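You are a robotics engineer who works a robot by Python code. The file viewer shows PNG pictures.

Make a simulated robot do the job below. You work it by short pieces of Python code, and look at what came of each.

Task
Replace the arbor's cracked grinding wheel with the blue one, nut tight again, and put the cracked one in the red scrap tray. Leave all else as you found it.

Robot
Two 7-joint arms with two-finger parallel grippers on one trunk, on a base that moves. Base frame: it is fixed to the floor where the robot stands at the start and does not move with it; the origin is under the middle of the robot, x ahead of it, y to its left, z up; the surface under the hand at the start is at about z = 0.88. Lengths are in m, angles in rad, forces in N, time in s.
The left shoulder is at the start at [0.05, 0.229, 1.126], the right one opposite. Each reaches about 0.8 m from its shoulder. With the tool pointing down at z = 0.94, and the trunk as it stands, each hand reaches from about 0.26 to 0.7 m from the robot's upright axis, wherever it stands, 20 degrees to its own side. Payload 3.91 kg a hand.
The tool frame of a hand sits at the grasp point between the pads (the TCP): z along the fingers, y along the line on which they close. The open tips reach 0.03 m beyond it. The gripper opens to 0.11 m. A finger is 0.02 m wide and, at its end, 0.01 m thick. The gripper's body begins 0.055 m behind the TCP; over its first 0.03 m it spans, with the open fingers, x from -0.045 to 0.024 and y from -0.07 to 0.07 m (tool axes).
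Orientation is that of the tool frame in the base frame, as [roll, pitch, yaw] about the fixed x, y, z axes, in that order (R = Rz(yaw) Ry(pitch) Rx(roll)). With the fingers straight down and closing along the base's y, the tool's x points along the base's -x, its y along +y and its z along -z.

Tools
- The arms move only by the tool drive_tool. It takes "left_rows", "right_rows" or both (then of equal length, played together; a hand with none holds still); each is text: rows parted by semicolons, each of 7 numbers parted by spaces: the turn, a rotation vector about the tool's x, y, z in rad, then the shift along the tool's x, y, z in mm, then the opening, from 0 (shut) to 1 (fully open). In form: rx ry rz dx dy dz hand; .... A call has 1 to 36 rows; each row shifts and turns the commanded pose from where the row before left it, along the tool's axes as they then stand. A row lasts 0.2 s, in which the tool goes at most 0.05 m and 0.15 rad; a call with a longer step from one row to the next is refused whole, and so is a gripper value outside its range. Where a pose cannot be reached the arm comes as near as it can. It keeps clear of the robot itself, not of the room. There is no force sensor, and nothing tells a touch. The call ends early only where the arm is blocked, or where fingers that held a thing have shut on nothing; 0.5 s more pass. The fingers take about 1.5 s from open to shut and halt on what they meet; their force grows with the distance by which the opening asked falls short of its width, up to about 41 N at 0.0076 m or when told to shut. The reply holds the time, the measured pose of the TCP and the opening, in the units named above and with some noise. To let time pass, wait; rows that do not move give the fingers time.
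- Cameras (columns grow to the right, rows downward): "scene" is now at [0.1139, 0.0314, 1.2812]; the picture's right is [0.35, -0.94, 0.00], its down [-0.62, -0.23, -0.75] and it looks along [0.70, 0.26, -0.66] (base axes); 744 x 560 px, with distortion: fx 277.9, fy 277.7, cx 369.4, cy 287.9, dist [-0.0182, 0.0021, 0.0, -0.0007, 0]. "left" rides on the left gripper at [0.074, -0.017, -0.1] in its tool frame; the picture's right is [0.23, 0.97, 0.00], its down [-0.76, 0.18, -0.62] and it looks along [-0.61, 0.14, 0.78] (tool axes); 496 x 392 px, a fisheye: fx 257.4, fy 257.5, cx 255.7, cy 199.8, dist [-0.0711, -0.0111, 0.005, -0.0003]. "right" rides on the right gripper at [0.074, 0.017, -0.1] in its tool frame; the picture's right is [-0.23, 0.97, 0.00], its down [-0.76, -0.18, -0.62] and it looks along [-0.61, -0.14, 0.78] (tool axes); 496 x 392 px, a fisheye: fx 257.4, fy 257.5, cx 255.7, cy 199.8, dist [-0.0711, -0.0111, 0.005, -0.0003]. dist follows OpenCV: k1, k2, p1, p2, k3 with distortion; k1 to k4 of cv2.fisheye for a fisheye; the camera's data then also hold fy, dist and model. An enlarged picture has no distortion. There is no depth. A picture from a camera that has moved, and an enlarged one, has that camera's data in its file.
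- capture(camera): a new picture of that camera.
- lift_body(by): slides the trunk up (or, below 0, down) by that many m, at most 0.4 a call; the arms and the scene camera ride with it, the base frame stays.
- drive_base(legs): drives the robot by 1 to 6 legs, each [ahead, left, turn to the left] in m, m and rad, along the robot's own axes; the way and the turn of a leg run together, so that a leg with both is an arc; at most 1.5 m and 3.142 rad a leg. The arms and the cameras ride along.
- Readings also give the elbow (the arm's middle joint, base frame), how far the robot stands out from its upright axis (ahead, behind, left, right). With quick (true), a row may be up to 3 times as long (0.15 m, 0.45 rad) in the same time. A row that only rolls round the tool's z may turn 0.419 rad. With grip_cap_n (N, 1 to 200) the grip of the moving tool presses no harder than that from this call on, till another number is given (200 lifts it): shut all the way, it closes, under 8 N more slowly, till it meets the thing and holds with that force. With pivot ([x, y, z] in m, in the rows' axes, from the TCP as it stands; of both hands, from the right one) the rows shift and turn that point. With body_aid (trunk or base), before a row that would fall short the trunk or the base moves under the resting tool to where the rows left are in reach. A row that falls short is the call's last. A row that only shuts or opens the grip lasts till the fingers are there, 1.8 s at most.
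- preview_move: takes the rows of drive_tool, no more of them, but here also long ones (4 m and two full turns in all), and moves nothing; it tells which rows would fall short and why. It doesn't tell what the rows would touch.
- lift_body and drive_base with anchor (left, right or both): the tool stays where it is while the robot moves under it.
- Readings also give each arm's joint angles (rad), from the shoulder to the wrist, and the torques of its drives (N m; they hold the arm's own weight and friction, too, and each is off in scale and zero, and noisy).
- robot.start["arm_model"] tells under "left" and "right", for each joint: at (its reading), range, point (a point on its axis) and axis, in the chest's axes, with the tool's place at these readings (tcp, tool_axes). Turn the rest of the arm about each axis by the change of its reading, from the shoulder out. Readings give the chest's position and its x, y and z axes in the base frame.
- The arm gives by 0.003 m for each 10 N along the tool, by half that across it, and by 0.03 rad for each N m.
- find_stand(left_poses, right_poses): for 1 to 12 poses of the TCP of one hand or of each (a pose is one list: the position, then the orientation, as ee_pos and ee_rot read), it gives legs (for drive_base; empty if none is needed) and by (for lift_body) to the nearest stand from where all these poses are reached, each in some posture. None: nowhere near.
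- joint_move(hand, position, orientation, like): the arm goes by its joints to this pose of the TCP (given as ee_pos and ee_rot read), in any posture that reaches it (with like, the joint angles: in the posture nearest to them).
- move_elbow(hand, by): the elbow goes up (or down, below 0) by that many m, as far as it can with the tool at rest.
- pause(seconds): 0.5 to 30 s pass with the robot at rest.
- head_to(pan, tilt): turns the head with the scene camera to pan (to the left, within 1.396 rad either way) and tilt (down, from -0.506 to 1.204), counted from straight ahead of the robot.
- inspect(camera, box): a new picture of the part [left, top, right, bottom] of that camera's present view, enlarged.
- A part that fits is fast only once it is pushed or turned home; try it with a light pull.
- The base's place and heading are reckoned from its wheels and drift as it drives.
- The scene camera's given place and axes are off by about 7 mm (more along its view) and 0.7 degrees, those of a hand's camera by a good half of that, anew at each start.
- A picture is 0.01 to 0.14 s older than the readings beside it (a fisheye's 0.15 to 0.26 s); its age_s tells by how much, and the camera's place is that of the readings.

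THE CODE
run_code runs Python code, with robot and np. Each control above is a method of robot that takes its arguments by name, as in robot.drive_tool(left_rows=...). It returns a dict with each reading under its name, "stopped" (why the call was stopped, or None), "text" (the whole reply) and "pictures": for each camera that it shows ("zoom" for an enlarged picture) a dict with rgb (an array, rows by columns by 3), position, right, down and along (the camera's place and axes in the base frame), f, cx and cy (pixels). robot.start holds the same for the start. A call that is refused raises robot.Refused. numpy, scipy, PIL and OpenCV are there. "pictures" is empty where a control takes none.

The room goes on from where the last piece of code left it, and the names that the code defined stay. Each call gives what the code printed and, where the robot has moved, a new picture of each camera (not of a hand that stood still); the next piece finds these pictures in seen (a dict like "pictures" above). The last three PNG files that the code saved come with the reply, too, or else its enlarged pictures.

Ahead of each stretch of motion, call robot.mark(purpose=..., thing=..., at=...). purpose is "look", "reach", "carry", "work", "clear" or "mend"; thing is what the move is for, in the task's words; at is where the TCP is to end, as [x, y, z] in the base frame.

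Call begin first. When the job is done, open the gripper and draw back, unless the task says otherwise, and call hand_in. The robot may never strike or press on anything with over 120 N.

Request:
begin()

```text
The code runs in /workdir/runs/start0.
time_s: 0.0
left_ee_pos: [0.3767, 0.2722, 1.1944]
left_ee_rot: [3.142, 0.001, -3.139]
left_finger_gap: 0.11
left_joint angles: [-0.328, 2.327, 0.784, 1.765, 2.335, -1.698, 0.67]
left_joint torques: [9.44, 5.36, 4.2, -2.28, 0.0, -0.05, 0.0]
left_elbow: [0.1356, 0.4442, 1.3359]
right_ee_pos: [0.3941, -0.1371, 1.1785]
right_ee_rot: [3.141, 0.0, 3.142]
right_finger_gap: 0.1101
right_joint angles: [2.149, 0.621, -1.52, 1.71, -1.033, 1.869, -1.957]
right_joint torques: [10.87, -1.4, 4.88, -3.08, -0.05, -0.08, 0.0]
right_elbow: [0.2702, -0.3926, 1.2706]
trunk travel left (down, up): [-0.346, 0.157]
robot x, y, heading: [0.0034, 0.0038, 0.005]
stands out: [0.438, 0.295, 0.52, 0.455]
chest position: [-0.001, 0.0005, 1.1249]
chest axes: [[1.0, 0.0, 0.0], [0.0, 1.0, 0.0], [0.0, 0.0, 1.0]]
head pan, tilt: [0.354, 0.721]
at 0 s; pictures: scene, right, left
```

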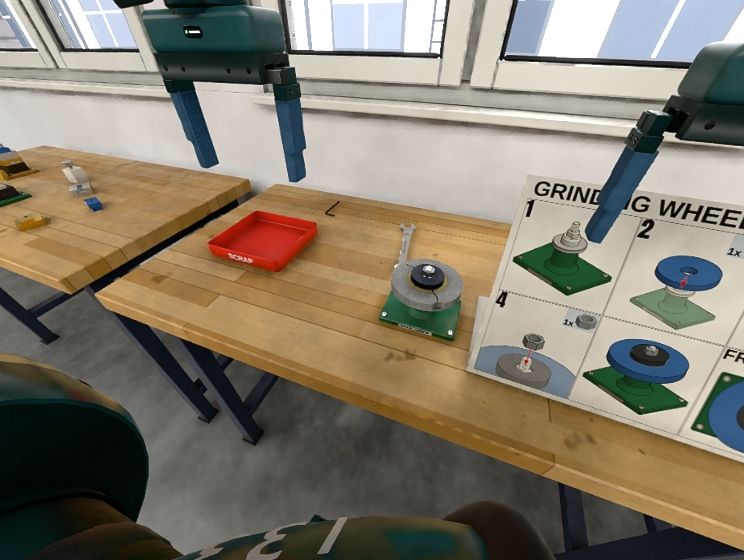

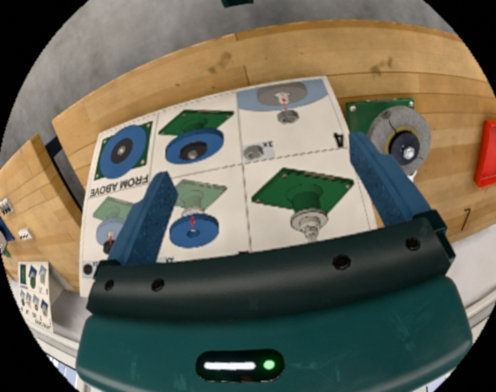

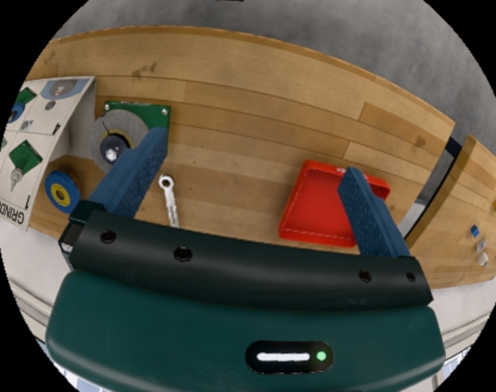

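```python
from PIL import Image
import cv2, json
print(robot.start.keys())
print(robot.start['arm_model'])
for k,v in robot.start['pictures'].items():
    print(k,{a:(b if a!='rgb' else b.shape) for a,b in v.items()})
def save(p,name):
    Image.fromarray(np.asarray(p['rgb'] if isinstance(p,dict) else p).astype(np.uint8)).save(name)
z1=robot.inspect(camera='scene',box=[360,210,500,350]); 
print(z1['text'])
z1=z1['pictures']['zoom']; print({a:(b if a!='rgb' else b.shape) for a,b in z1.items()})
save(z1,'a.png')
z2=robot.inspect(camera='scene',box=[460,160,744,460])['pictures']['zoom']; save(z2,'b.png')
z3=robot.inspect(camera='left',box=[30,80,200,240])['pictures']['zoom']; save(z3,'c.png')
```

```text
dict_keys(['stopped', 'text', 'time_s', 'left_ee_pos', 'left_ee_rot', 'left_finger_gap', 'left_joint angles', 'left_joint torques', 'left_elbow', 'right_ee_pos', 'right_ee_rot', 'right_finger_gap', 'right_joint angles', 'right_joint torques', 'right_elbow', 'trunk travel left (down, up)', 'robot x, y, heading', 'stands out', 'chest position', 'chest axes', 'head pan, tilt', 'pictures', 'arm_model'])
{'left': {'at': [-0.32865, 2.32617, 0.78383, 1.76523, 2.33508, -1.69803, 0.67108], 'range': [[-1.15192, 2.96706], [-0.40143, 2.56563], [-2.56563, 2.56563], [0.03491, 2.51327], [-2.86234, 2.86234], [-2.00713, 2.00713], [-3.00197, 3.00197]], 'point': [[0.05, 0.1646, 0.0], [0.05, 0.229, 0.0], [0.0706, 0.2967, 0.0603], [0.1353, 0.445, 0.2063], [0.2175, 0.3983, 0.2323], [0.3762, 0.2727, 0.2583], [0.3762, 0.2727, 0.2033]], 'axis': [[0.0, -1.0, 0.0], [0.9465, 0.0, -0.3227], [-0.2213, -0.728, -0.6489], [0.5018, 0.4855, -0.7158], [-0.7776, 0.6156, -0.1276], [-0.6207, -0.7841, -0.0003], [-0.0008, 0.0003, 1.0]], 'slides': [False, False, False, False, False, False, False], 'tcp': [0.3763,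 0.2727, 0.0683], 'tool_axes': [[-1.0, -0.0014, -0.0008], [-0.0014, 1.0, -0.0003], [0.0008, -0.0003, -1.0]]}, 'right': {'at': [2.14815, 0.62169, -1.52053, 1.71112, -1.03306, 1.86925, -1.95704], 'range': [[-1.15192, 2.96706], [-0.40143, 2.56563], [-2.56563, 2.56563], [0.03491, 2.51327], [-2.86234, 2.86234], [-2.00713, 2.00713], [-3.00197, 3.00197]], 'point': [[0.05, -0.1646, 0.0], [0.05, -0.229, 0.0], [0.1133, -0.2832, 0.0413], [0.2703, -0.3933, 0.1447], [0.3197, -0.3176, 0.1827], [0.3932, -0.137, 0.2427], [0.3932, -0.137, 0.1877]], 'axis': [[0.0, -1.0, 0.0], [0.5458, 0.0, -0.8379], [0.6811, -0.5825, 0.4436], [-0.5696, -0.0409, 0.8209], [0.3603, 0.8853, 0.294], [-0.9263, 0.3769, 0.0001], [0.0, 0.0001, -1.0]], 'slides': [False, False, False, False, False, False, False], 'tcp': [0.3932, -0.137, 0.0527], 'tool_axes': [[-1.0, 0.0002, 0.0], [0.0002, 1.0, 0.0001], [0.0, 0.0001, -1.0]]}}
scene {'position': array([0.1139, 0.0314, 1.2812]), 'right': array([ 0.3476, -0.9376,  0.    ]), 'down': array([-0.6183, -0.2292, -0.7518]), 'along': array([ 0.7049,  0.2613, -0.6594]), 'f': 277.9, 'cx': 369.4, 'cy': 287.9, 'fy': 277.7, 'dist': array([-0.0182,  0.0021,  0.    , -0.0007,  0.    ]), 'model': 'radial', 'age_s': 0.046, 'rgb': (560, 744, 3)}
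right {'position': array([ 0.3202, -0.1203,  1.2789]), 'right': array([0.2294, 0.9733, 0.0019]), 'down': array([ 0.7605, -0.1806,  0.6238]), 'along': array([ 0.6074, -0.1416, -0.7816]), 'f': 257.4, 'cx': 255.7, 'cy': 199.8, 'fy': 257.5, 'dist': array([-0.0711, -0.0111,  0.005 , -0.0003]), 'model': 'fisheye', 'age_s': 0.219, 'rgb': (392, 496, 3)}
left {'position': array([0.3033, 0.2546, 1.2942]), 'right': array([-0.2294,  0.9733, -0.0015]), 'down': array([0.7601, 0.1802, 0.6243]), 'along': array([ 0.6078,  0.1421, -0.7812]), 'f': 257.4, 'cx': 255.7, 'cy': 199.8, 'fy': 257.5, 'dist': array([-0.0711, -0.0111,  0.005 , -0.0003]), 'model': 'fisheye', 'age_s': 0.215, 'rgb': (392, 496, 3)}
4.01 times; it has an f, cx and cy of its own
{'position': array([0.1139, 0.0314, 1.2812]), 'right': array([ 0.3476, -0.9376,  0.    ]), 'down': array([-0.6183, -0.2292, -0.7518]), 'along': array([ 0.7049,  0.2613, -0.6594]), 'f': 1113.1, 'cx': 127.5, 'cy': 314.0, 'age_s': 0.046, 'rgb': (564, 744, 3)}
at 0 s; pictures: a.png, b.png, c.png
```

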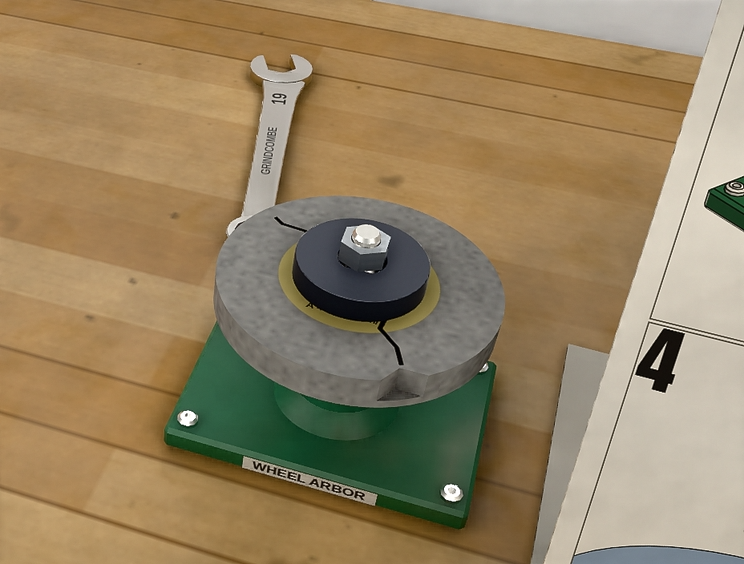

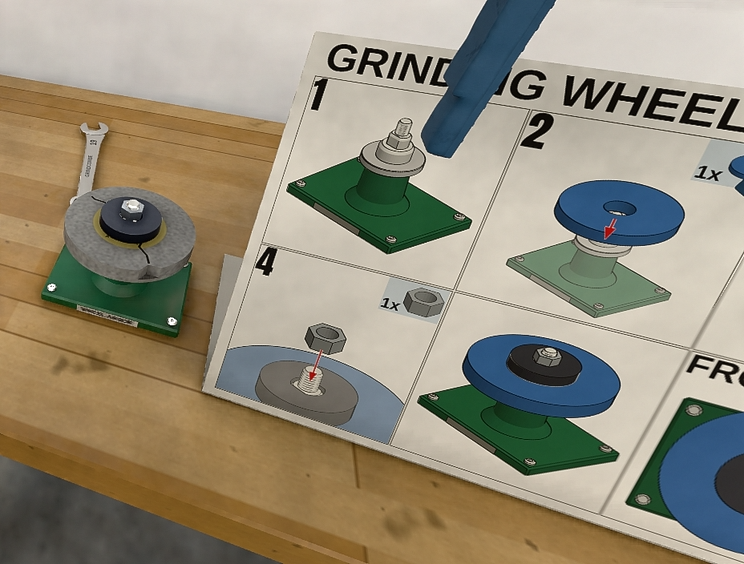

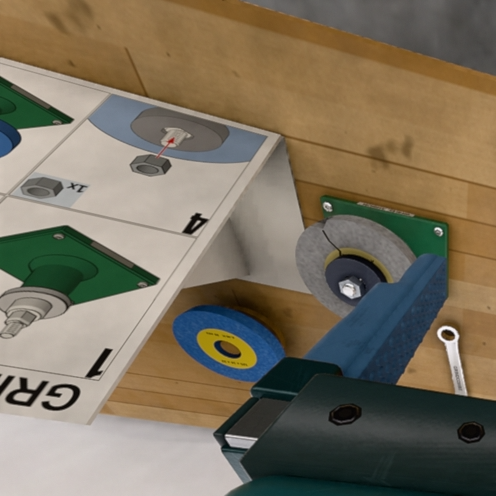

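```python
z4=robot.inspect(camera='right',box=[70,70,350,290])['pictures']['zoom']; save(np.rot90(z4['rgb'],2),'a.png')
z5=robot.inspect(camera='right',box=[335,85,455,205])['pictures']['zoom']; save(z5,'b.png')
z6=robot.inspect(camera='scene',box=[395,245,465,305])['pictures']['zoom']; save(z6,'c.png')
for z in (z3,z4,z5,z6): print({a:(b if a!='rgb' else b.shape) for a,b in z.items()})
```

```text
{'position': array([0.3033, 0.2546, 1.2942]), 'right': array([-0.2294,  0.9733, -0.0015]), 'down': array([0.7601, 0.1802, 0.6243]), 'along': array([ 0.6078,  0.1421, -0.7812]), 'f': 333.0, 'cx': 570.0, 'cy': 357.5, 'age_s': 0.215, 'rgb': (496, 496, 3)}
{'position': array([ 0.3202, -0.1203,  1.2789]), 'right': array([0.2294, 0.9733, 0.0019]), 'down': array([ 0.7605, -0.1806,  0.6238]), 'along': array([ 0.6074, -0.1416, -0.7816]), 'f': 314.9, 'cx': 357.1, 'cy': 294.6, 'age_s': 0.219, 'rgb': (496, 496, 3)}
{'position': array([ 0.3202, -0.1203,  1.2789]), 'right': array([0.2294, 0.9733, 0.0019]), 'down': array([ 0.7605, -0.1806,  0.6238]), 'along': array([ 0.6074, -0.1416, -0.7816]), 'f': 537.0, 'cx': -172.3, 'cy': 432.7, 'age_s': 0.219, 'rgb': (496, 496, 3)}
{'position': array([0.1139, 0.0314, 1.2812]), 'right': array([ 0.3476, -0.9376,  0.    ]), 'down': array([-0.6183, -0.2292, -0.7518]), 'along': array([ 0.7049,  0.2613, -0.6594]), 'f': 2606.2, 'cx': -197.7, 'cy': 403.6, 'age_s': 0.046, 'rgb': (564, 744, 3)}
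at 0 s; pictures: a.png, b.png, c.png
```

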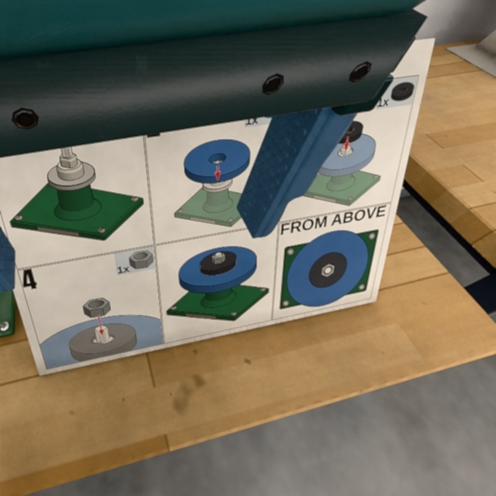

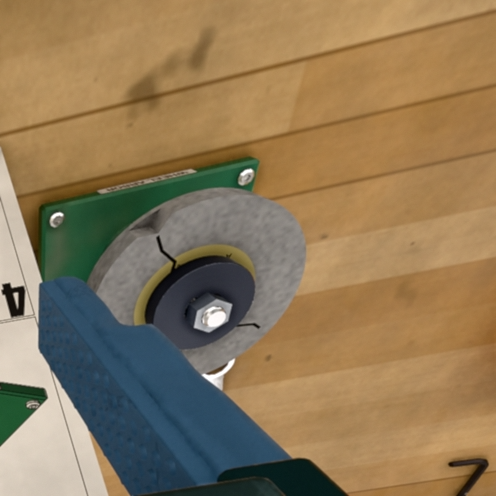

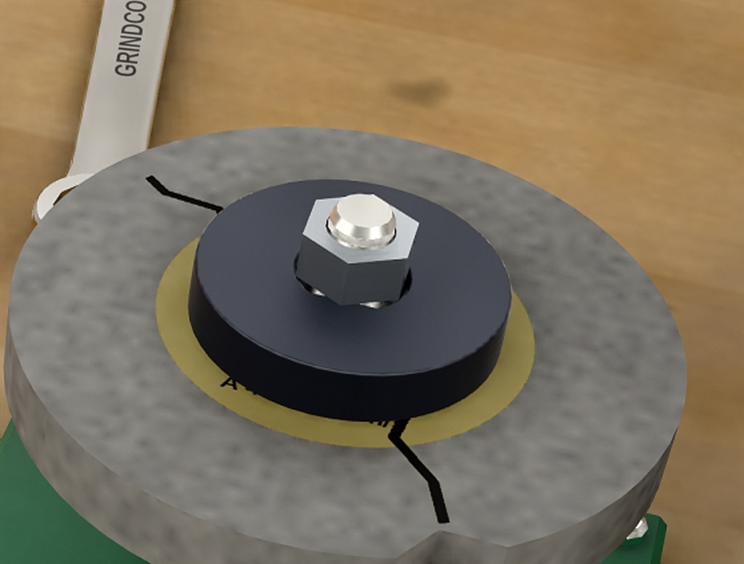

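```python
from scipy.spatial.transform import Rotation as Rot
from scipy.optimize import least_squares
np.set_printoptions(precision=4,suppress=True,linewidth=160)
def camR(p): return np.stack([p['right'],p['down'],p['along']],1)
def ray(p,u,v):
    K=np.array([[p['f'],0,p['cx']],[0,p.get('fy',p['f']),p['cy']],[0,0,1.]])
    pt=np.array([[[u,v]]],float)
    if p.get('model')=='fisheye': x,y=cv2.fisheye.undistortPoints(pt,K,np.array(p['dist'],float))[0,0]
    elif p.get('model')=='radial': x,y=cv2.undistortPoints(pt,K,np.array(p['dist'],float))[0,0]
    else: x,y=(u-p['cx'])/p['f'],(v-p['cy'])/p['f']
    d=camR(p)@np.array([x,y,1.]); return np.array(p['position'],float),d/np.linalg.norm(d)
def proj(p,X):
    X=np.atleast_2d(X); c=(X-p['position'])@camR(p)
    K=np.array([[p['f'],0,p['cx']],[0,p.get('fy',p['f']),p['cy']],[0,0,1.]])
    if p.get('model')=='fisheye': return cv2.fisheye.distortPoints((c[:,:2]/c[:,2:])[None],K,np.array(p['dist'],float))[0]
    if p.get('model')=='radial': return cv2.projectPoints(c,np.zeros(3),np.zeros(3),K,np.array(p['dist'],float))[0][:,0]
    return c[:,:2]/c[:,2:]*p['f']+[p['cx'],p['cy']]
def onz(p,u,v,z):
    o,d=ray(p,u,v); return o+d*(z-o[2])/d[2]
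def tri(*obs):
    A=np.zeros((3,3));b=np.zeros(3);rs=[]
    for p,u,v in obs:
        o,d=ray(p,u,v);M=np.eye(3)-np.outer(d,d);A+=M;b+=M@o;rs.append((o,M))
    X=np.linalg.solve(A,b); return X,np.array([np.linalg.norm(M@(X-o)) for o,M in rs])
S0=robot.start['pictures']
print('stud',tri((z6,362,210),(z5,214,318),(z3,350,289)))
print('bolt FL',tri((z1,187,417),(z5,246,177),(z3,438,231)))
print('bolt FR',tri((z1,452,492),(z5,57,220),(z3,327,207)))
zs=robot.inspect(camera='scene',box=[190,190,350,290])['pictures']['zoom']; save(zs,'a.png')
zl=robot.inspect(camera='left',box=[30,150,110,230])['pictures']['zoom']; save(zl,'b.png')
zw=robot.inspect(camera='left',box=[135,165,205,235])['pictures']['zoom']; save(zw,'c.png')
```

```text
stud (array([0.5123, 0.0698, 0.9871]), array([0.0025, 0.0023, 0.0046]))
bolt FL (array([0.4687, 0.1316, 0.8928]), array([0.001 , 0.0033, 0.0034]))
bolt FR (array([0.469 , 0.0081, 0.8917]), array([0.0017, 0.0034, 0.002 ]))
at 0 s; pictures: a.png, b.png, c.png
```

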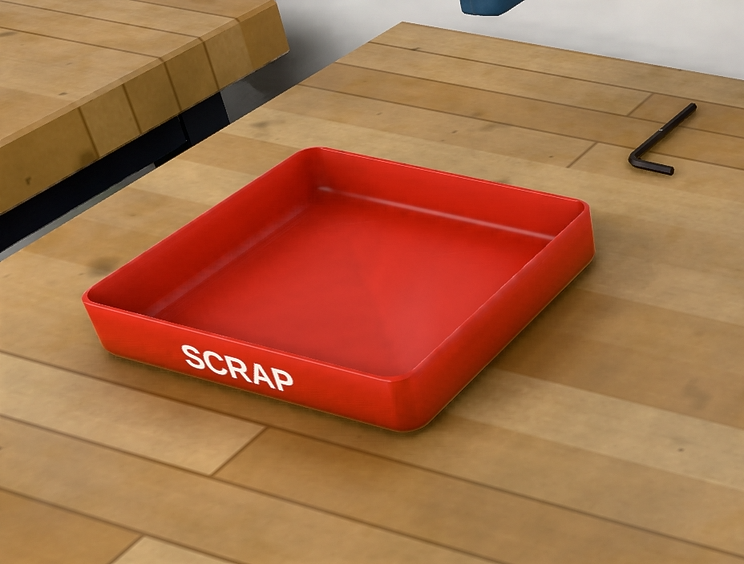

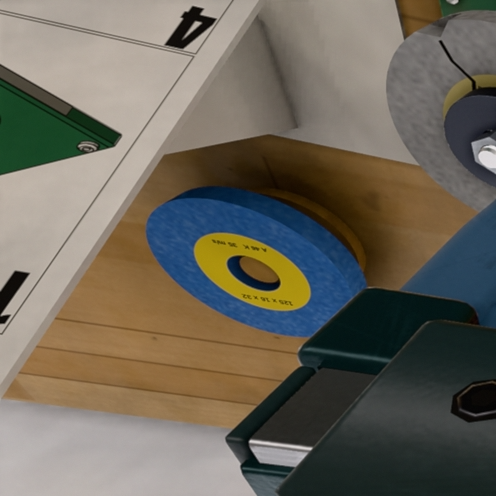

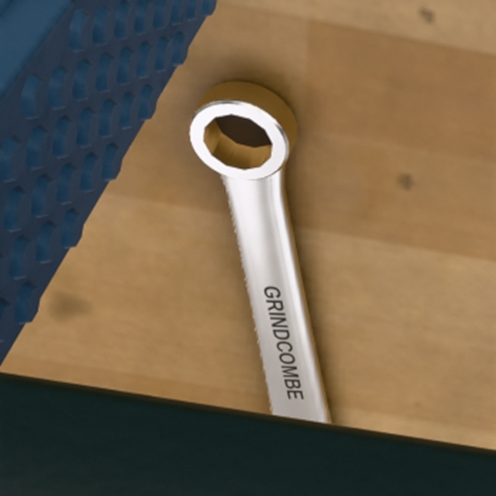

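```python
def Z(cam,box,name=None,scale=1):
    z=robot.inspect(camera=cam,box=[int(b) for b in box])['pictures']['zoom']
    if name:
        im=z['rgb'] if scale==1 else cv2.resize(z['rgb'],None,fx=scale,fy=scale,interpolation=cv2.INTER_CUBIC)
        save(im,name)
    return z
zb=Z('left',[38,165,88,215],'a.png',2)
za=Z('left',[85,100,165,180],'b.png',2)
zr=Z('right',[360,100,440,180],'c.png',2)
for z in (zb,za,zr): print(z['f'],z['cx'],z['cy'])
print('card TL',tri((z2,315,32),(z3,91,424)))
print('card BL',tri((z2,203,390),(z3,282,135),(z4,495-39,495-375)))
print('card BR',onz(z4,495-377,495-302,0.88))
for u,v in [(84,296),(318,147),(590,201),(405,379)]: print('tray rim',onz(zs,u,v,0.91))
for u,v in [(108,352),(410,431),(595,257)]: print('tray foot',onz(zs,u,v,0.88))
print('ring',onz(zw,239,140,0.892),'open',onz(z1,281,68,0.887))
for u,v in [(97,293),(400,402),(553,456),(743,515)]: print('edge',onz(S0['scene'],u,v,0.88))
```

```text
1023.3 1314.7 307.8
932.9 843.3 532.2
837.1 -365.2 515.7
card TL (array([ 0.5649, -0.0389,  1.1413]), array([0.0039, 0.0039]))
card BL (array([ 0.4081, -0.0291,  0.8809]), array([0.0025, 0.0018, 0.0036]))
card BR [ 0.3963 -0.4536  0.88  ]
tray rim [0.5305 0.6173 0.91  ]
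tray rim [0.7234 0.6118 0.91  ]
tray rim [0.7201 0.4125 0.91  ]
tray rim [0.5257 0.4102 0.91  ]
tray foot [0.5238 0.6087 0.88  ]
tray foot [0.5214 0.4121 0.88  ]
tray foot [0.7072 0.4063 0.88  ]
ring [0.6155 0.1438 0.892 ] open [0.8248 0.1774 0.887 ]
edge [0.3212 0.7398 0.88  ]
edge [0.3161 0.0575 0.88  ]
edge [ 0.3137 -0.1506  0.88  ]
edge [ 0.3199 -0.3528  0.88  ]
at 0 s; pictures: a.png, b.png, c.png
```

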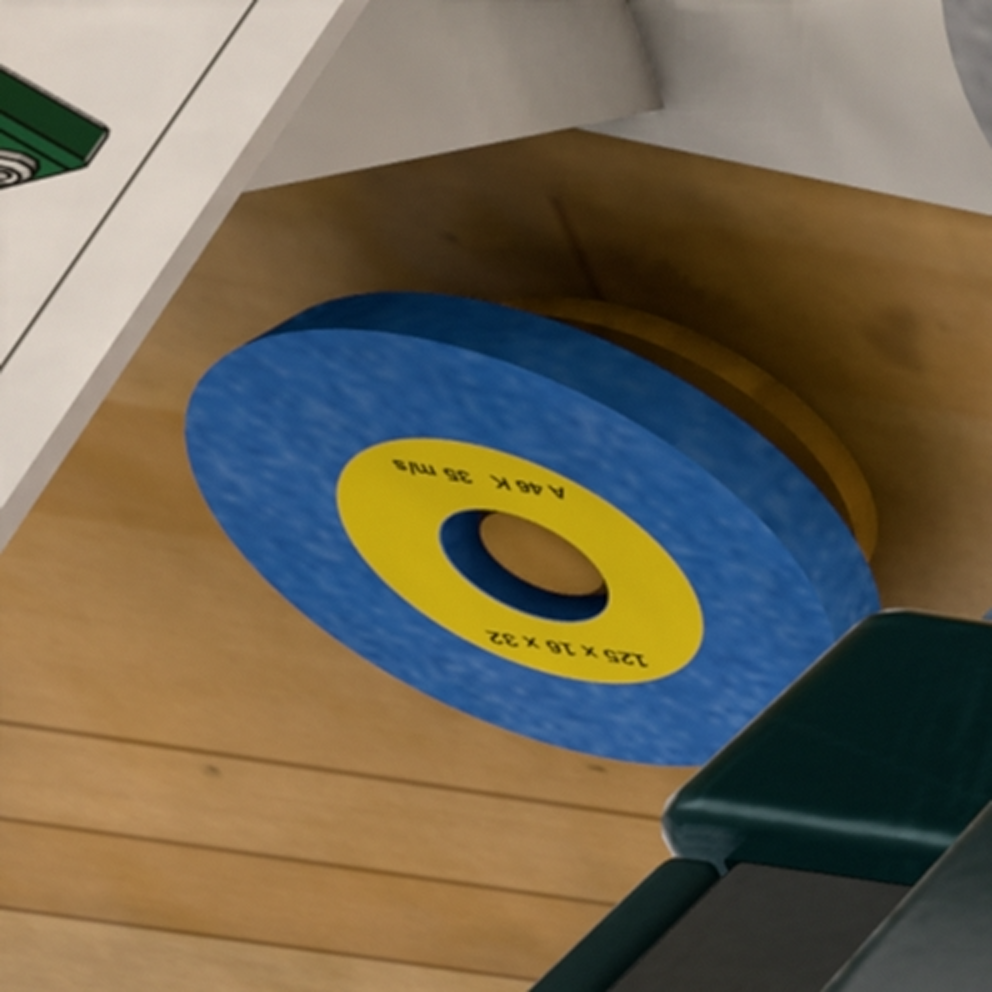

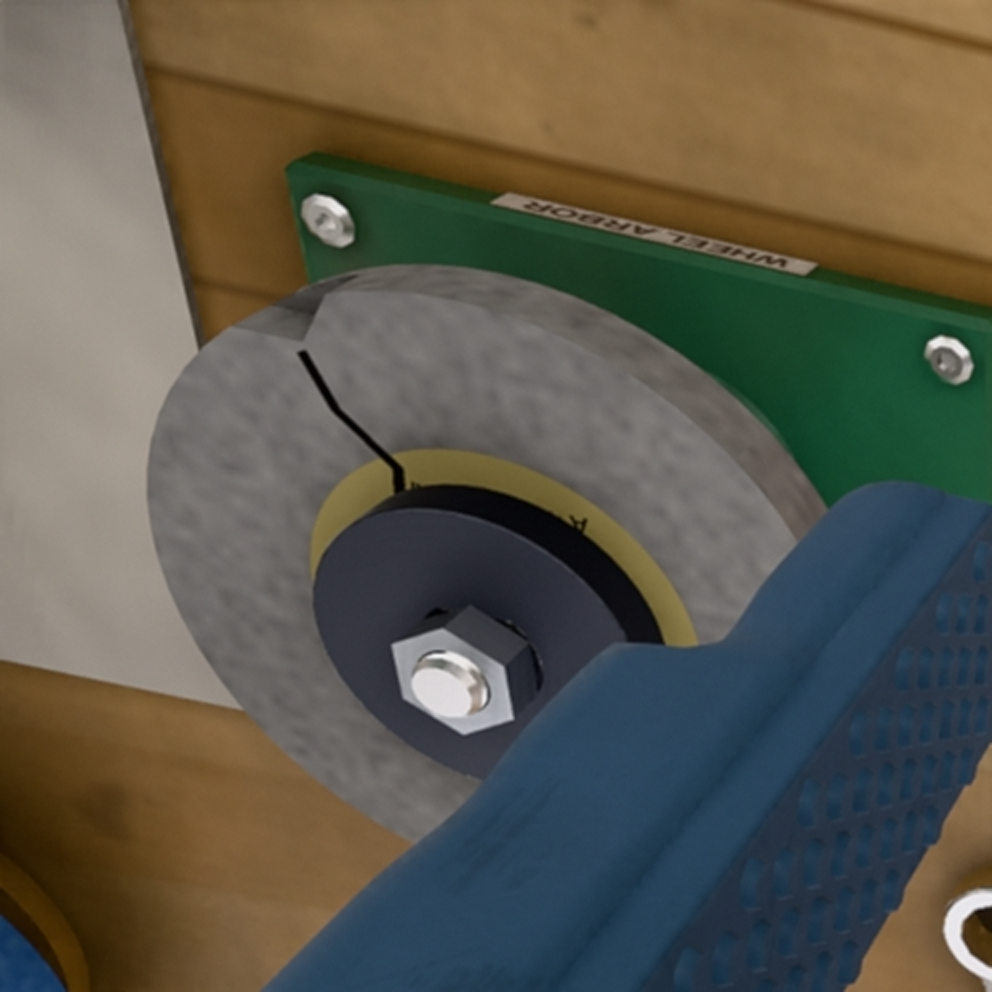

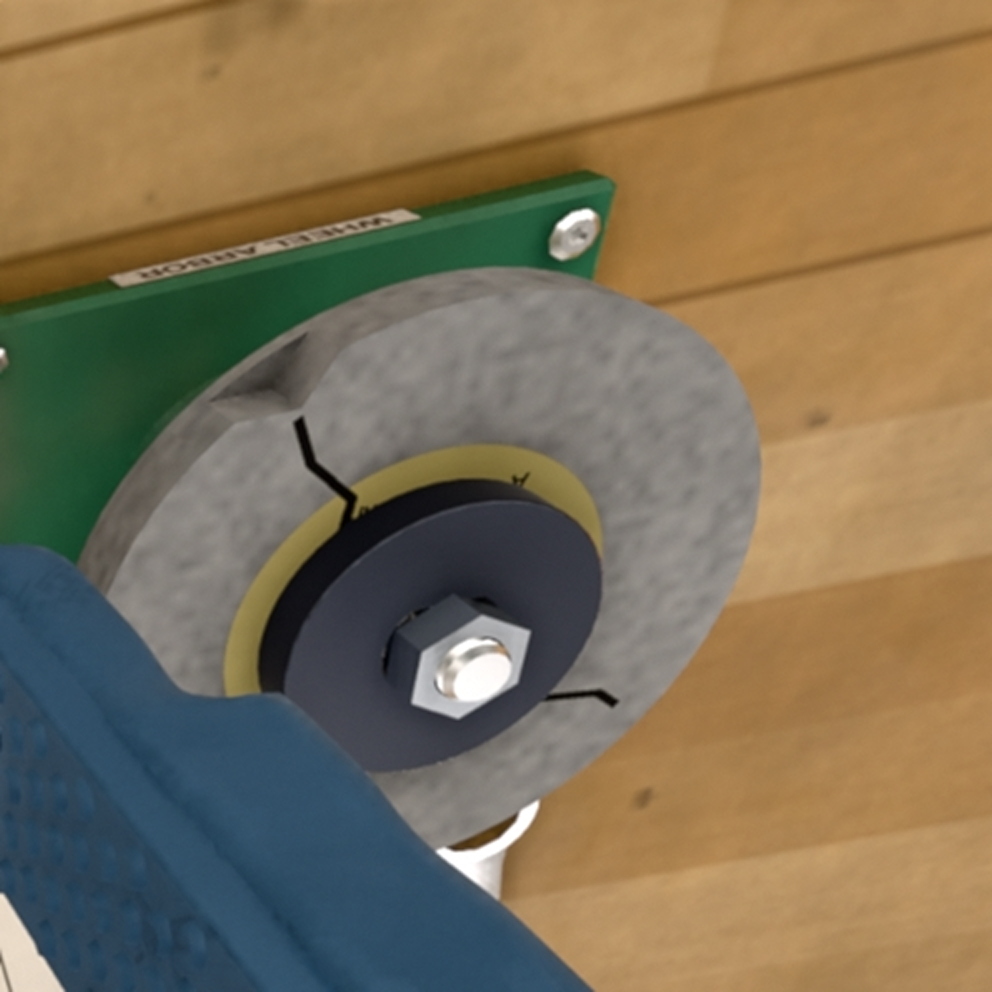

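```python
def h(pts,s=2): return [((u+.5)/s-.5,(v+.5)/s-.5) for u,v in pts]
def circ(p,pts,z):
    P=np.array([onz(p,u,v,z)[:2] for u,v in pts])
    r=least_squares(lambda q:np.linalg.norm(P-q[:2],axis=1)-q[2],[*P.mean(0),.03])
    return r.x,np.abs(r.fun).max()
bt=h([(185,425),(215,365),(320,329),(450,345),(600,405),(750,505),(825,610),(660,765),(520,737),(380,667),(250,555)])
bl=h([(337,495),(430,437),(560,470),(660,545),(704,630),(610,684),(480,648),(380,572)])
bb=h([(440,537),(480,509),(560,528),(608,595),(565,620),(490,598)])
for z in (.90,.91,.92,.93,.94,.95): print(z,circ(zb,bt,z),circ(zb,bl,z)[0],circ(zb,bb,z)[0])
st=h([(560,297),(640,308),(740,355),(820,420),(870,490),(878,535)])
print('stand foot',circ(zb,st,.88))
# features on the cracked wheel
print('crack end',tri((z6,444,521),(za,*h([(303,353)])[0]),(zr,*h([(299,419)])[0])))
print('crack kink',tri((z6,434,484),(za,*h([(335,408)])[0]),(zr,*h([(311,463)])[0])))
gs=[(8,310),(50,210),(150,148),(300,127),(450,150),(600,230),(686,370),(640,480),(330,557),(160,505),(40,410)]
gl=h([(148,480),(175,380),(400,295),(560,340),(700,435),(780,530),(400,825),(270,730),(180,600)])
gr=h([(761,470),(720,360),(600,297),(480,298),(380,325),(180,470),(110,580),(480,835),(620,745),(720,620)])
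for z in (.955,.96,.965): print(z,circ(z6,gs,z),circ(za,gl,z),circ(zr,gr,z))
fs=[(196,262),(230,205),(330,179),(440,205),(511,290),(480,350),(380,376),(260,345)]
fl=h([(314,595),(345,530),(420,509),(520,540),(600,605),(470,774),(380,720),(330,655)])
fr=h([(601,585),(570,520),(490,501),(390,540),(310,620),(285,685),(390,771),(500,735),(575,660)])
for z in (.965,.97,.975): print(z,circ(z6,fs,z),circ(za,fl,z),circ(zr,fr,z))
ns=[(303,234),(317,199),(374,194),(419,223),(407,259),(348,264)]
nl=h([(391,644),(443,626),(504,667),(514,718),(464,734),(402,696)])
nr=h([(414,666),(413,706),(459,718),(517,682),(531,630),(486,613)])
for p,n in ((z6,ns),(za,nl),(zr,nr)):
    P=np.array([onz(p,u,v,.983) for u,v in n]);c=P.mean(0);print(c,np.linalg.norm(P-c,axis=1),np.degrees(np.arctan2(P[:,1]-c[1],P[:,0]-c[0])))
```

```text
0.9 (array([ 0.7125, -0.1728,  0.0662]), np.float64(0.0010469315278381214)) [ 0.7124 -0.1733  0.0375] [ 0.712  -0.1732  0.0176]
0.91 (array([ 0.7021, -0.162 ,  0.0645]), np.float64(0.0010203731428024693)) [ 0.702  -0.1624  0.0366] [ 0.7017 -0.1623  0.0171]
0.92 (array([ 0.6917, -0.1511,  0.0628]), np.float64(0.0009938147579564849)) [ 0.6916 -0.1516  0.0356] [ 0.6913 -0.1515  0.0167]
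0.93 (array([ 0.6814, -0.1403,  0.0611]), np.float64(0.0009672563730981423)) [ 0.6813 -0.1407  0.0347] [ 0.6809 -0.1406  0.0162]
0.94 (array([ 0.671 , -0.1294,  0.0595]), np.float64(0.0009406979882163324)) [ 0.6709 -0.1299  0.0337] [ 0.6706 -0.1298  0.0158]
0.95 (array([ 0.6606, -0.1186,  0.0578]), np.float64(0.0009141396034053687)) [ 0.6605 -0.119   0.0328] [ 0.6602 -0.1189  0.0153]
stand foot (array([ 0.688 , -0.1481,  0.0453]), np.float64(0.0006344912632606781))
crack end (array([0.4648, 0.042 , 0.9625]), array([0.0014, 0.0024, 0.0027]))
crack kink (array([0.474 , 0.0454, 0.9624]), array([0.0014, 0.0024, 0.0028]))
0.955 (array([0.522 , 0.0698, 0.0661]), np.float64(0.0008205536454741064)) (array([0.5122, 0.0658, 0.062 ]), np.float64(0.0003784896134946189)) (array([0.5206, 0.0746, 0.0652]), np.float64(0.0008651853412350308))
0.96 (array([0.5158, 0.0692, 0.0651]), np.float64(0.0008079761826902399)) (array([0.5092, 0.0686, 0.0611]), np.float64(0.0003729104623528129)) (array([0.5175, 0.0716, 0.0642]), np.float64(0.0008518295934282771))
0.965 (array([0.5095, 0.0686, 0.064 ]), np.float64(0.000795398719719953)) (array([0.5061, 0.0713, 0.0602]), np.float64(0.00036733131140172237)) (array([0.5144, 0.0686, 0.0632]), np.float64(0.0008384738457080099))
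0.965 (array([0.5255, 0.0694, 0.0306]), np.float64(0.0003756955372050917)) (array([0.5147, 0.0652, 0.0288]), np.float64(0.00022972467266435884)) (array([0.5211, 0.0768, 0.0294]), np.float64(0.00048811687266130804))
0.97 (array([0.519 , 0.0688, 0.0301]), np.float64(0.0003697547478187166)) (array([0.5115, 0.0681, 0.0284]), np.float64(0.00022623553722292064)) (array([0.5179, 0.0737, 0.0289]), np.float64(0.00048034183533553904))
0.975 (array([0.5125, 0.0682, 0.0296]), np.float64(0.00036381395847590037)) (array([0.5083, 0.071 , 0.028 ]), np.float64(0.00022274640176999858)) (array([0.5147, 0.0705, 0.0285]), np.float64(0.00047256679798847803))
[0.516  0.0684 0.983 ] [0.0113 0.0116 0.0116 0.0113 0.0116 0.0116] [ 118.9562   57.2878   -0.7881  -60.9954 -122.7164  179.1181]
[0.5099 0.0701 0.983 ] [0.0111 0.0113 0.0109 0.0111 0.0111 0.0111] [-118.9064  179.52    118.7235   60.9438    0.4593  -61.1996]
[0.5165 0.072  0.983 ] [0.0111 0.0109 0.0107 0.0107 0.0115 0.0119] [-107.3787  -57.9121    0.4923   62.6317  122.6105  177.1144]
at 0 s; pictures: none, as the robot has not moved
```

```python
zt=Z('right',[150,0,400,100]); zt2=Z('left',[100,0,330,100])
save(np.hstack([zt['rgb'],zt2['rgb']]),'a.png')
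zg=Z('scene',[110,0,340,190],'b.png')
zc=Z('left',[0,70,120,240],'c.png',2)
for u,v in [(222,3),(235,6),(252,2)]:
    print([onz(S0['right'],u,v,z) for z in (0.1,0.3,0.6,1.0,1.2)])
print([onz(S0['left'],230,1,z) for z in (0.1,0.3,0.6,1.0,1.2)])
for u,v in [(330,519),(430,520),(220,540)]:
    print([onz(S0['scene'],u,v,z) for z in (0.88,1.0,1.1,1.15)])
br=h([(481,520),(487,548),(520,578),(560,592),(595,593)])
for z in (.9,.905,.91,.915): print(z,circ(zb,br,z))
print('plate rear',onz(zb,*h([(578,128)])[0],.883),onz(zb,*h([(990,213)])[0],.883))
print('gusset',[onz(zb,*h([(662,108)])[0],.883)],[onz(zb,*h([(245,192)])[0],z) for z in (.883,.92,.96,1.0)])
```

```text
[array([ 0.1295, -0.2245,  0.1   ]), array([ 0.1618, -0.2068,  0.3   ]), array([ 0.2104, -0.1803,  0.6   ]), array([ 0.2751, -0.145 ,  1.    ]), array([ 0.3074, -0.1273,  1.2   ])]
[array([ 0.163 , -0.1736,  0.1   ]), array([ 0.1896, -0.1645,  0.3   ]), array([ 0.2296, -0.151 ,  0.6   ]), array([ 0.283 , -0.1329,  1.    ]), array([ 0.3097, -0.1239,  1.2   ])]
[array([ 0.1611, -0.0969,  0.1   ]), array([ 0.1881, -0.1009,  0.3   ]), array([ 0.2286, -0.1068,  0.6   ]), array([ 0.2826, -0.1148,  1.    ]), array([ 0.3096, -0.1187,  1.2   ])]
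[array([0.1631, 0.1029, 0.1   ]), array([0.1866, 0.1283, 0.3   ]), array([0.2218, 0.1664, 0.6   ]), array([0.2688, 0.2172, 1.    ]), array([0.2922, 0.2426, 1.2   ])]
[array([0.1556, 0.0942, 0.88  ]), array([0.1431, 0.0754, 1.    ]), array([0.1327, 0.0598, 1.1   ]), array([0.1275, 0.0519, 1.15  ])]
[array([ 0.1939, -0.0121,  0.88  ]), array([0.1699, 0.0009, 1.    ]), array([0.15  , 0.0118, 1.1   ]), array([0.14  , 0.0172, 1.15  ])]
[array([0.0972, 0.1979, 0.88  ]), array([0.1022, 0.1481, 1.    ]), array([0.1064, 0.1066, 1.1   ]), array([0.1084, 0.0858, 1.15  ])]
0.9 (array([ 0.7067, -0.1674,  0.0131]), np.float64(0.000350483481298269))
0.905 (array([ 0.7016, -0.162 ,  0.013 ]), np.float64(0.00034603797778674436))
0.91 (array([ 0.6965, -0.1567,  0.0128]), np.float64(0.00034159247431912905))
0.915 (array([ 0.6914, -0.1513,  0.0126]), np.float64(0.00033714697085816987))
plate rear [ 0.594  -0.1336  0.883 ] [ 0.5956 -0.052   0.883 ]
gusset [array([ 0.5847, -0.1143,  0.883 ])] [array([ 0.628 , -0.2112,  0.883 ]), array([ 0.5988, -0.1693,  0.92  ]), array([ 0.5672, -0.124 ,  0.96  ]), array([ 0.5356, -0.0786,  1.    ])]
at 0 s; pictures: a.png, b.png, c.png
```

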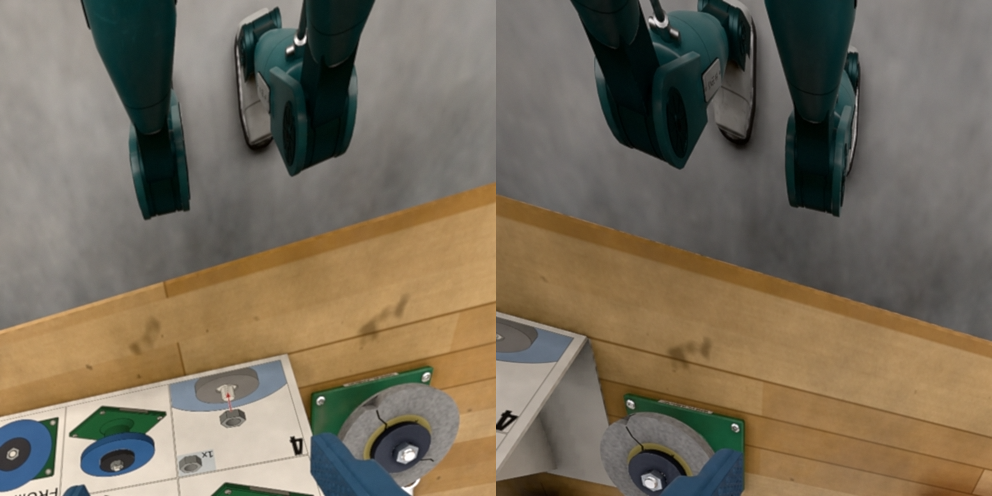

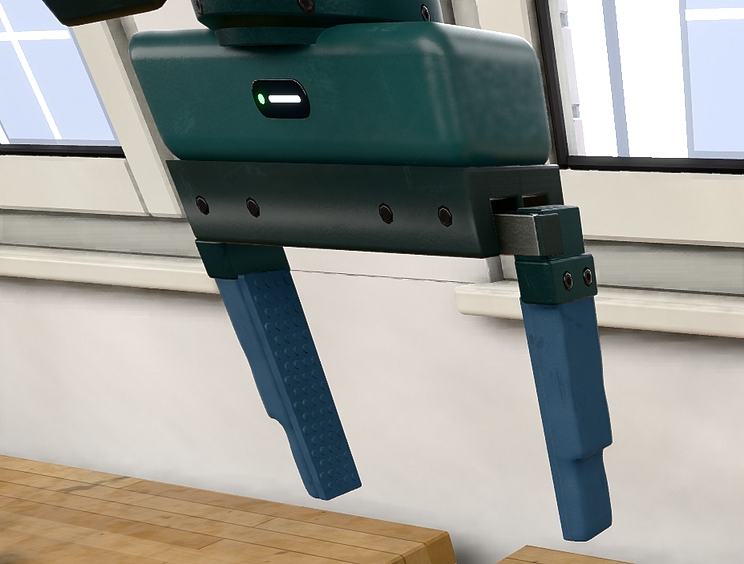

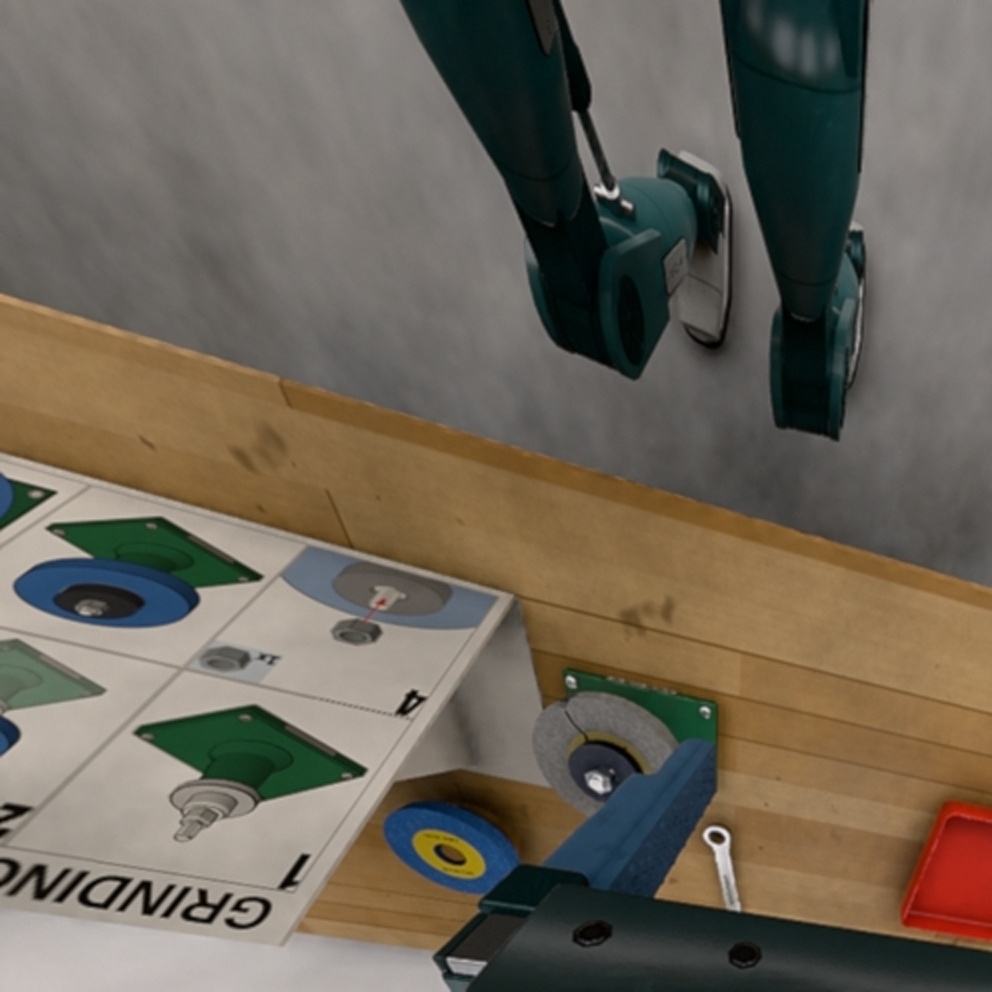

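```python
a=Z('scene',[545,210,605,265]); b=Z('scene',[495,325,560,385])
save(np.hstack([a['rgb'],b['rgb']]),'a.png')
AM=robot.start['arm_model']
def fk(side,q,chest=(0,0,0),Rc=np.eye(3),full=False):
    m=AM[side];R=np.eye(3);t=np.zeros(3);pts=[];axs=[]
    for i in range(7):
        p=np.array(m['point'][i]);ax=np.array(m['axis'][i]);ax=ax/np.linalg.norm(ax)
        pts.append(R@p+t);axs.append(R@ax)
        Ri=Rot.from_rotvec(ax*(q[i]-m['at'][i])).as_matrix()
        t=t+R@(p-Ri@p);R=R@Ri
    P=Rc@(R@np.array(m['tcp'])+t)+chest;RR=Rc@R@np.array(m['tool_axes']).T
    if full: return P,RR,np.array(pts)@Rc.T+chest,np.array(axs)@Rc.T
    return P,RR
def ik(side,P,R,q0,chest,w=0.02,elbow_z=None):
    lo,hi=np.array(AM[side]['range']).T;q0=np.clip(q0,lo+1e-3,hi-1e-3)
    def f(q):
        p,r,pts,_=fk(side,q,chest,full=True)
        e=[(p-P)*10,Rot.from_matrix(r@R.T).as_rotvec()*3,w*(q-q0)]
        if elbow_z is not None: e.append([(pts[3][2]-elbow_z)*0.5])
        return np.concatenate(e)
    s=least_squares(f,q0,bounds=(lo,hi));return s.x,np.linalg.norm(s.fun[:6])
def Rdown(a):  # tool x at azimuth a (deg), fingers down
    a=np.radians(a);x=np.array([np.cos(a),np.sin(a),0]);z=np.array([0,0,-1.]);return np.stack([x,np.cross(z,x),z],1)
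def Rside(az,pitch=0,yup=True): # fingers toward azimuth az, pitched down, closing in the vertical plane
    a,p=np.radians([az,pitch]);z=np.array([np.cos(a)*np.cos(p),np.sin(a)*np.cos(p),-np.sin(p)])
    y=np.array([np.cos(a)*np.sin(p),np.sin(a)*np.sin(p),np.cos(p)])*(1 if yup else -1)
    return np.stack([np.cross(y,z),y,z],1)
def pose(r,side): return np.array(r[side+'_ee_pos']),Rot.from_euler('xyz',r[side+'_ee_rot']).as_matrix()
st0=robot.start
qR=np.array(st0['right_joint angles']);qL=np.array(st0['left_joint angles'])
ch=np.array([0.12,0,1.125])
q=qR
for a_ in (180,120,60,0,-30):
    q,e=ik('right',np.array([.512,.07,1.004]),Rdown(a_),q,ch,elbow_z=1.27);print('nut',a_,q,round(e,4),fk('right',q,ch,full=True)[2][3])
for up in (0,0.15):
    c2=ch+[0,0,up];q,e=ik('right',np.array([.69,-.113,.947]),Rdown(180),qR,c2,elbow_z=1.25+up*.8);print('blue',up,q,round(e,4),fk('right',q,c2,full=True)[2][3])
for az in (-90,-60,-45):
  for yup in (True,False):
    best=[]
    for s in range(12):
        rng=np.random.default_rng(s);lo,hi=np.array(AM['left']['range']).T
        q,e=ik('left',np.array([.512,.07,.953])-0.065*Rside(az)[:,2],Rside(az,0,yup),qL if s==0 else rng.uniform(lo,hi),ch)
        if e<0.01: best.append((np.abs(q-qL).sum(),q))
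    best.sort(key=lambda t:t[0])
    for d,q in best[:1]: print('side',az,yup,q,fk('left',q,ch,full=True)[2][3])
print(robot.preview_move(right_rows="0 0 -1.0 -50 100 0 1")['text'])
r=robot.capture(camera='right');print(r['text'],r.keys())
```

```text
nut 180 [ 2.057   0.016  -1.8845  1.5716 -1.0651  1.3016 -1.7345] 0.0002 [ 0.4471 -0.215   1.2645]
nut 120 [ 2.0902  0.0045 -1.9211  1.5714 -1.0247  1.2703 -0.7064] 0.0002 [ 0.4426 -0.2117  1.2729]
nut 60 [ 2.0941  0.0031 -1.9255  1.5715 -1.0198  1.2666  0.3384] 0.0002 [ 0.442  -0.2113  1.2739]
nut 0 [ 2.0946  0.003  -1.926   1.5715 -1.0192  1.2661  1.3854] 0.0003 [ 0.4419 -0.2112  1.274 ]
nut -30 [ 2.0874  0.0056 -1.918   1.5716 -1.0282  1.2729  1.9134] 0.0001 [ 0.443  -0.212   1.2722]
blue 0 [ 1.9655  0.2117 -2.2905  1.1553 -0.9237  1.2139 -2.4635] 0.0006 [ 0.4577 -0.2795  1.2305]
blue 0.15 [ 1.7417  0.0608 -2.5656  1.033  -0.7669  0.9044 -2.5541] 0.0021 [ 0.4784 -0.2371  1.3112]
side -90 True [-1.1519  2.3695  0.3268  1.8699  0.8479  1.131  -1.1487] [0.3847 0.4406 1.1999]
side -90 False [ 0.1835  0.6734 -0.2236  1.8692  2.1916 -1.2143  0.2882] [0.2339 0.4189 0.8876]
side -60 True [-0.0592  1.1488 -0.4907  2.3144  2.8623 -0.1967  2.7341] [0.1796 0.5079 0.9887]
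side -60 False [-0.2605  0.8053 -0.1463  2.3148  1.908  -0.4749  0.432 ] [0.1333 0.4505 0.9103]
side -45 True [-0.2842  0.9594 -0.3998  2.4764  2.8623  0.1451  2.5104] [0.1361 0.4784 0.9429]
side -45 False [-0.1838  1.0671 -0.5313  2.4765  2.3103  0.212  -0.0327] [0.158  0.4956 0.966 ]
every row is in reach
taken dict_keys(['stopped', 'text', 'taken', 'pictures'])
at 0 s; pictures: scene, a.png
```

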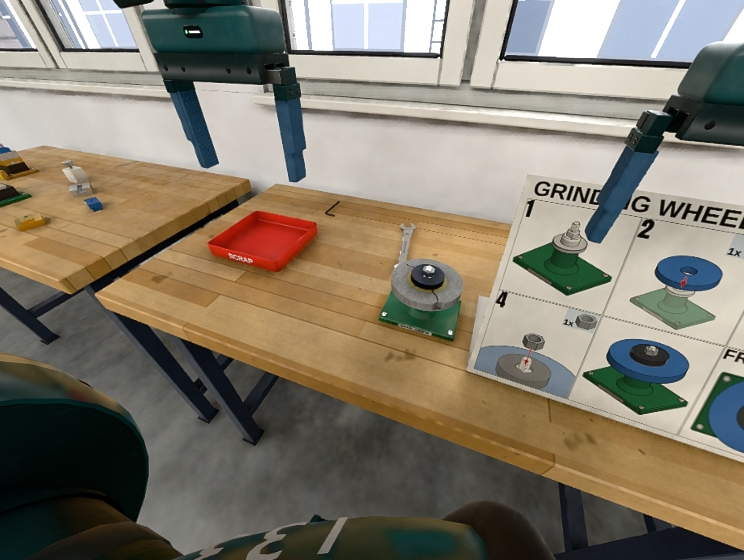

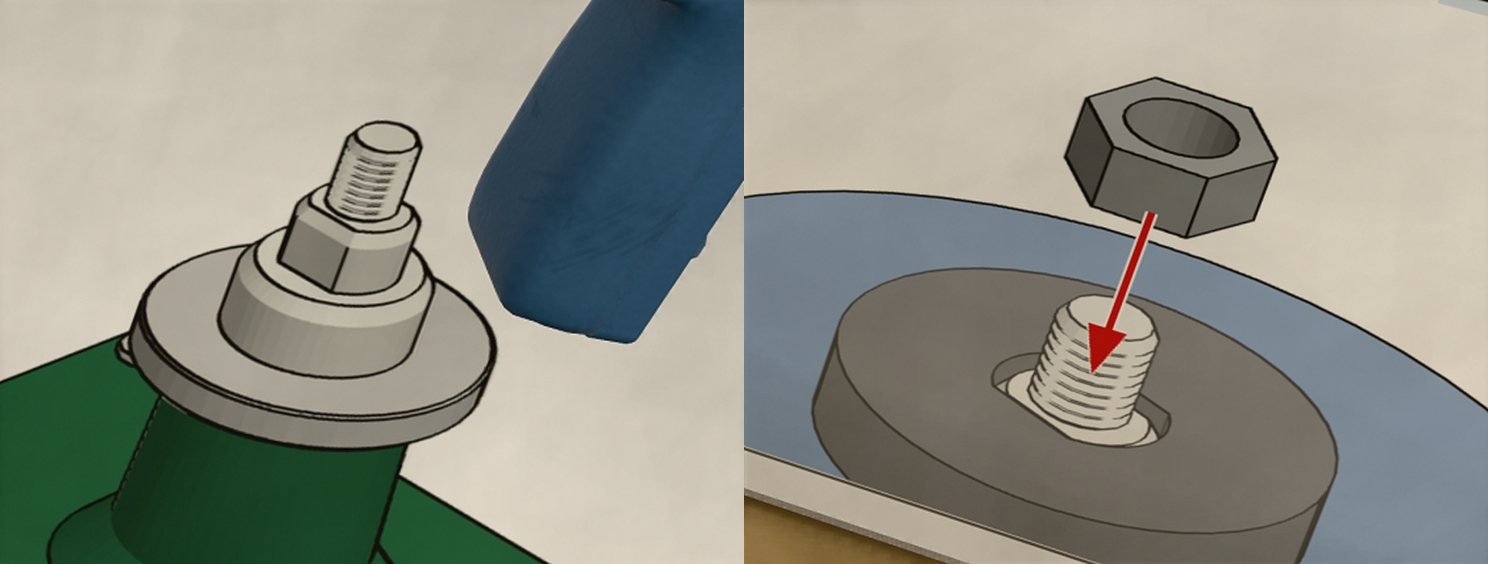

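```python
LOG=[]
def show(r,sides=('left','right')):
    global last
    last=r;LOG.append({k:v for k,v in r.items() if k!='pictures'})
    print('t',r['time_s'],'stopped',r['stopped'],'chest',r['chest position'],'base',r['robot x, y, heading'])
    for s in sides:
        print(s,r[s+'_ee_pos'],r[s+'_ee_rot'],'gap',r[s+'_finger_gap'],'elbow',r[s+'_elbow']);print('   q',r[s+'_joint angles'],'tau',r[s+'_joint torques'])
robot.mark(purpose='reach',thing='nut',at=[0.512,0.07,1.004])
r=robot.drive_base(legs=[[0.12,0.05,0]]);print(r['text']);show(r,())
r=robot.head_to(pan=0.10,tilt=0.721);show(r)
```

```text
time_s: 1.6
left_ee_pos: [0.4932, 0.3229, 1.1943]
left_ee_rot: [3.142, 0.001, -3.138]
left_finger_gap: 0.11
left_joint angles: [-0.328, 2.327, 0.784, 1.765, 2.335, -1.698, 0.67]
left_joint torques: [9.51, 5.02, 4.26, -2.3, 0.02, -0.04, -0.04]
left_elbow: [0.2554, 0.494, 1.3312]
right_ee_pos: [0.5123, -0.0877, 1.1784]
right_ee_rot: [3.141, 0.0, -3.14]
right_finger_gap: 0.1101
right_joint angles: [2.149, 0.621, -1.52, 1.71, -1.033, 1.869, -1.957]
right_joint torques: [10.92, -1.44, 4.97, -3.05, -0.03, -0.05, 0.01]
right_elbow: [0.388, -0.3432, 1.2707]
trunk travel left (down, up): [-0.346, 0.157]
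robot x, y, heading: [0.1194, 0.046, 0.005]
stands out: [0.438, 0.295, 0.52, 0.454]
chest position: [0.1178, 0.0483, 1.1251]
chest axes: [[1.0, 0.0022, -0.0003], [-0.0022, 1.0, -0.0002], [0.0003, 0.0002, 1.0]]
head pan, tilt: [0.354, 0.721]
t 1.6 stopped None chest [0.1178, 0.0483, 1.1251] base [0.1194, 0.046, 0.005]
t 2.8 stopped None chest [0.1181, 0.0484, 1.1251] base [0.1199, 0.0462, 0.005]
left [0.4934, 0.3229, 1.1945] [3.142, 0.001, -3.138] gap 0.11 elbow [0.2554, 0.494, 1.3312]
   q [-0.328, 2.327, 0.784, 1.765, 2.335, -1.698, 0.67] tau [9.43, 5.27, 4.19, -2.29, 0.0, -0.04, -0.01]
right [0.5126, -0.0876, 1.1786] [3.141, 0.0, -3.14] gap 0.1101 elbow [0.3909, -0.3404, 1.2728]
   q [2.149, 0.621, -1.52, 1.71, -1.033, 1.869, -1.957] tau [10.87, -1.57, 4.85, -3.17, -0.01, -0.06, -0.01]
at 3 s; pictures: scene, right, left
```

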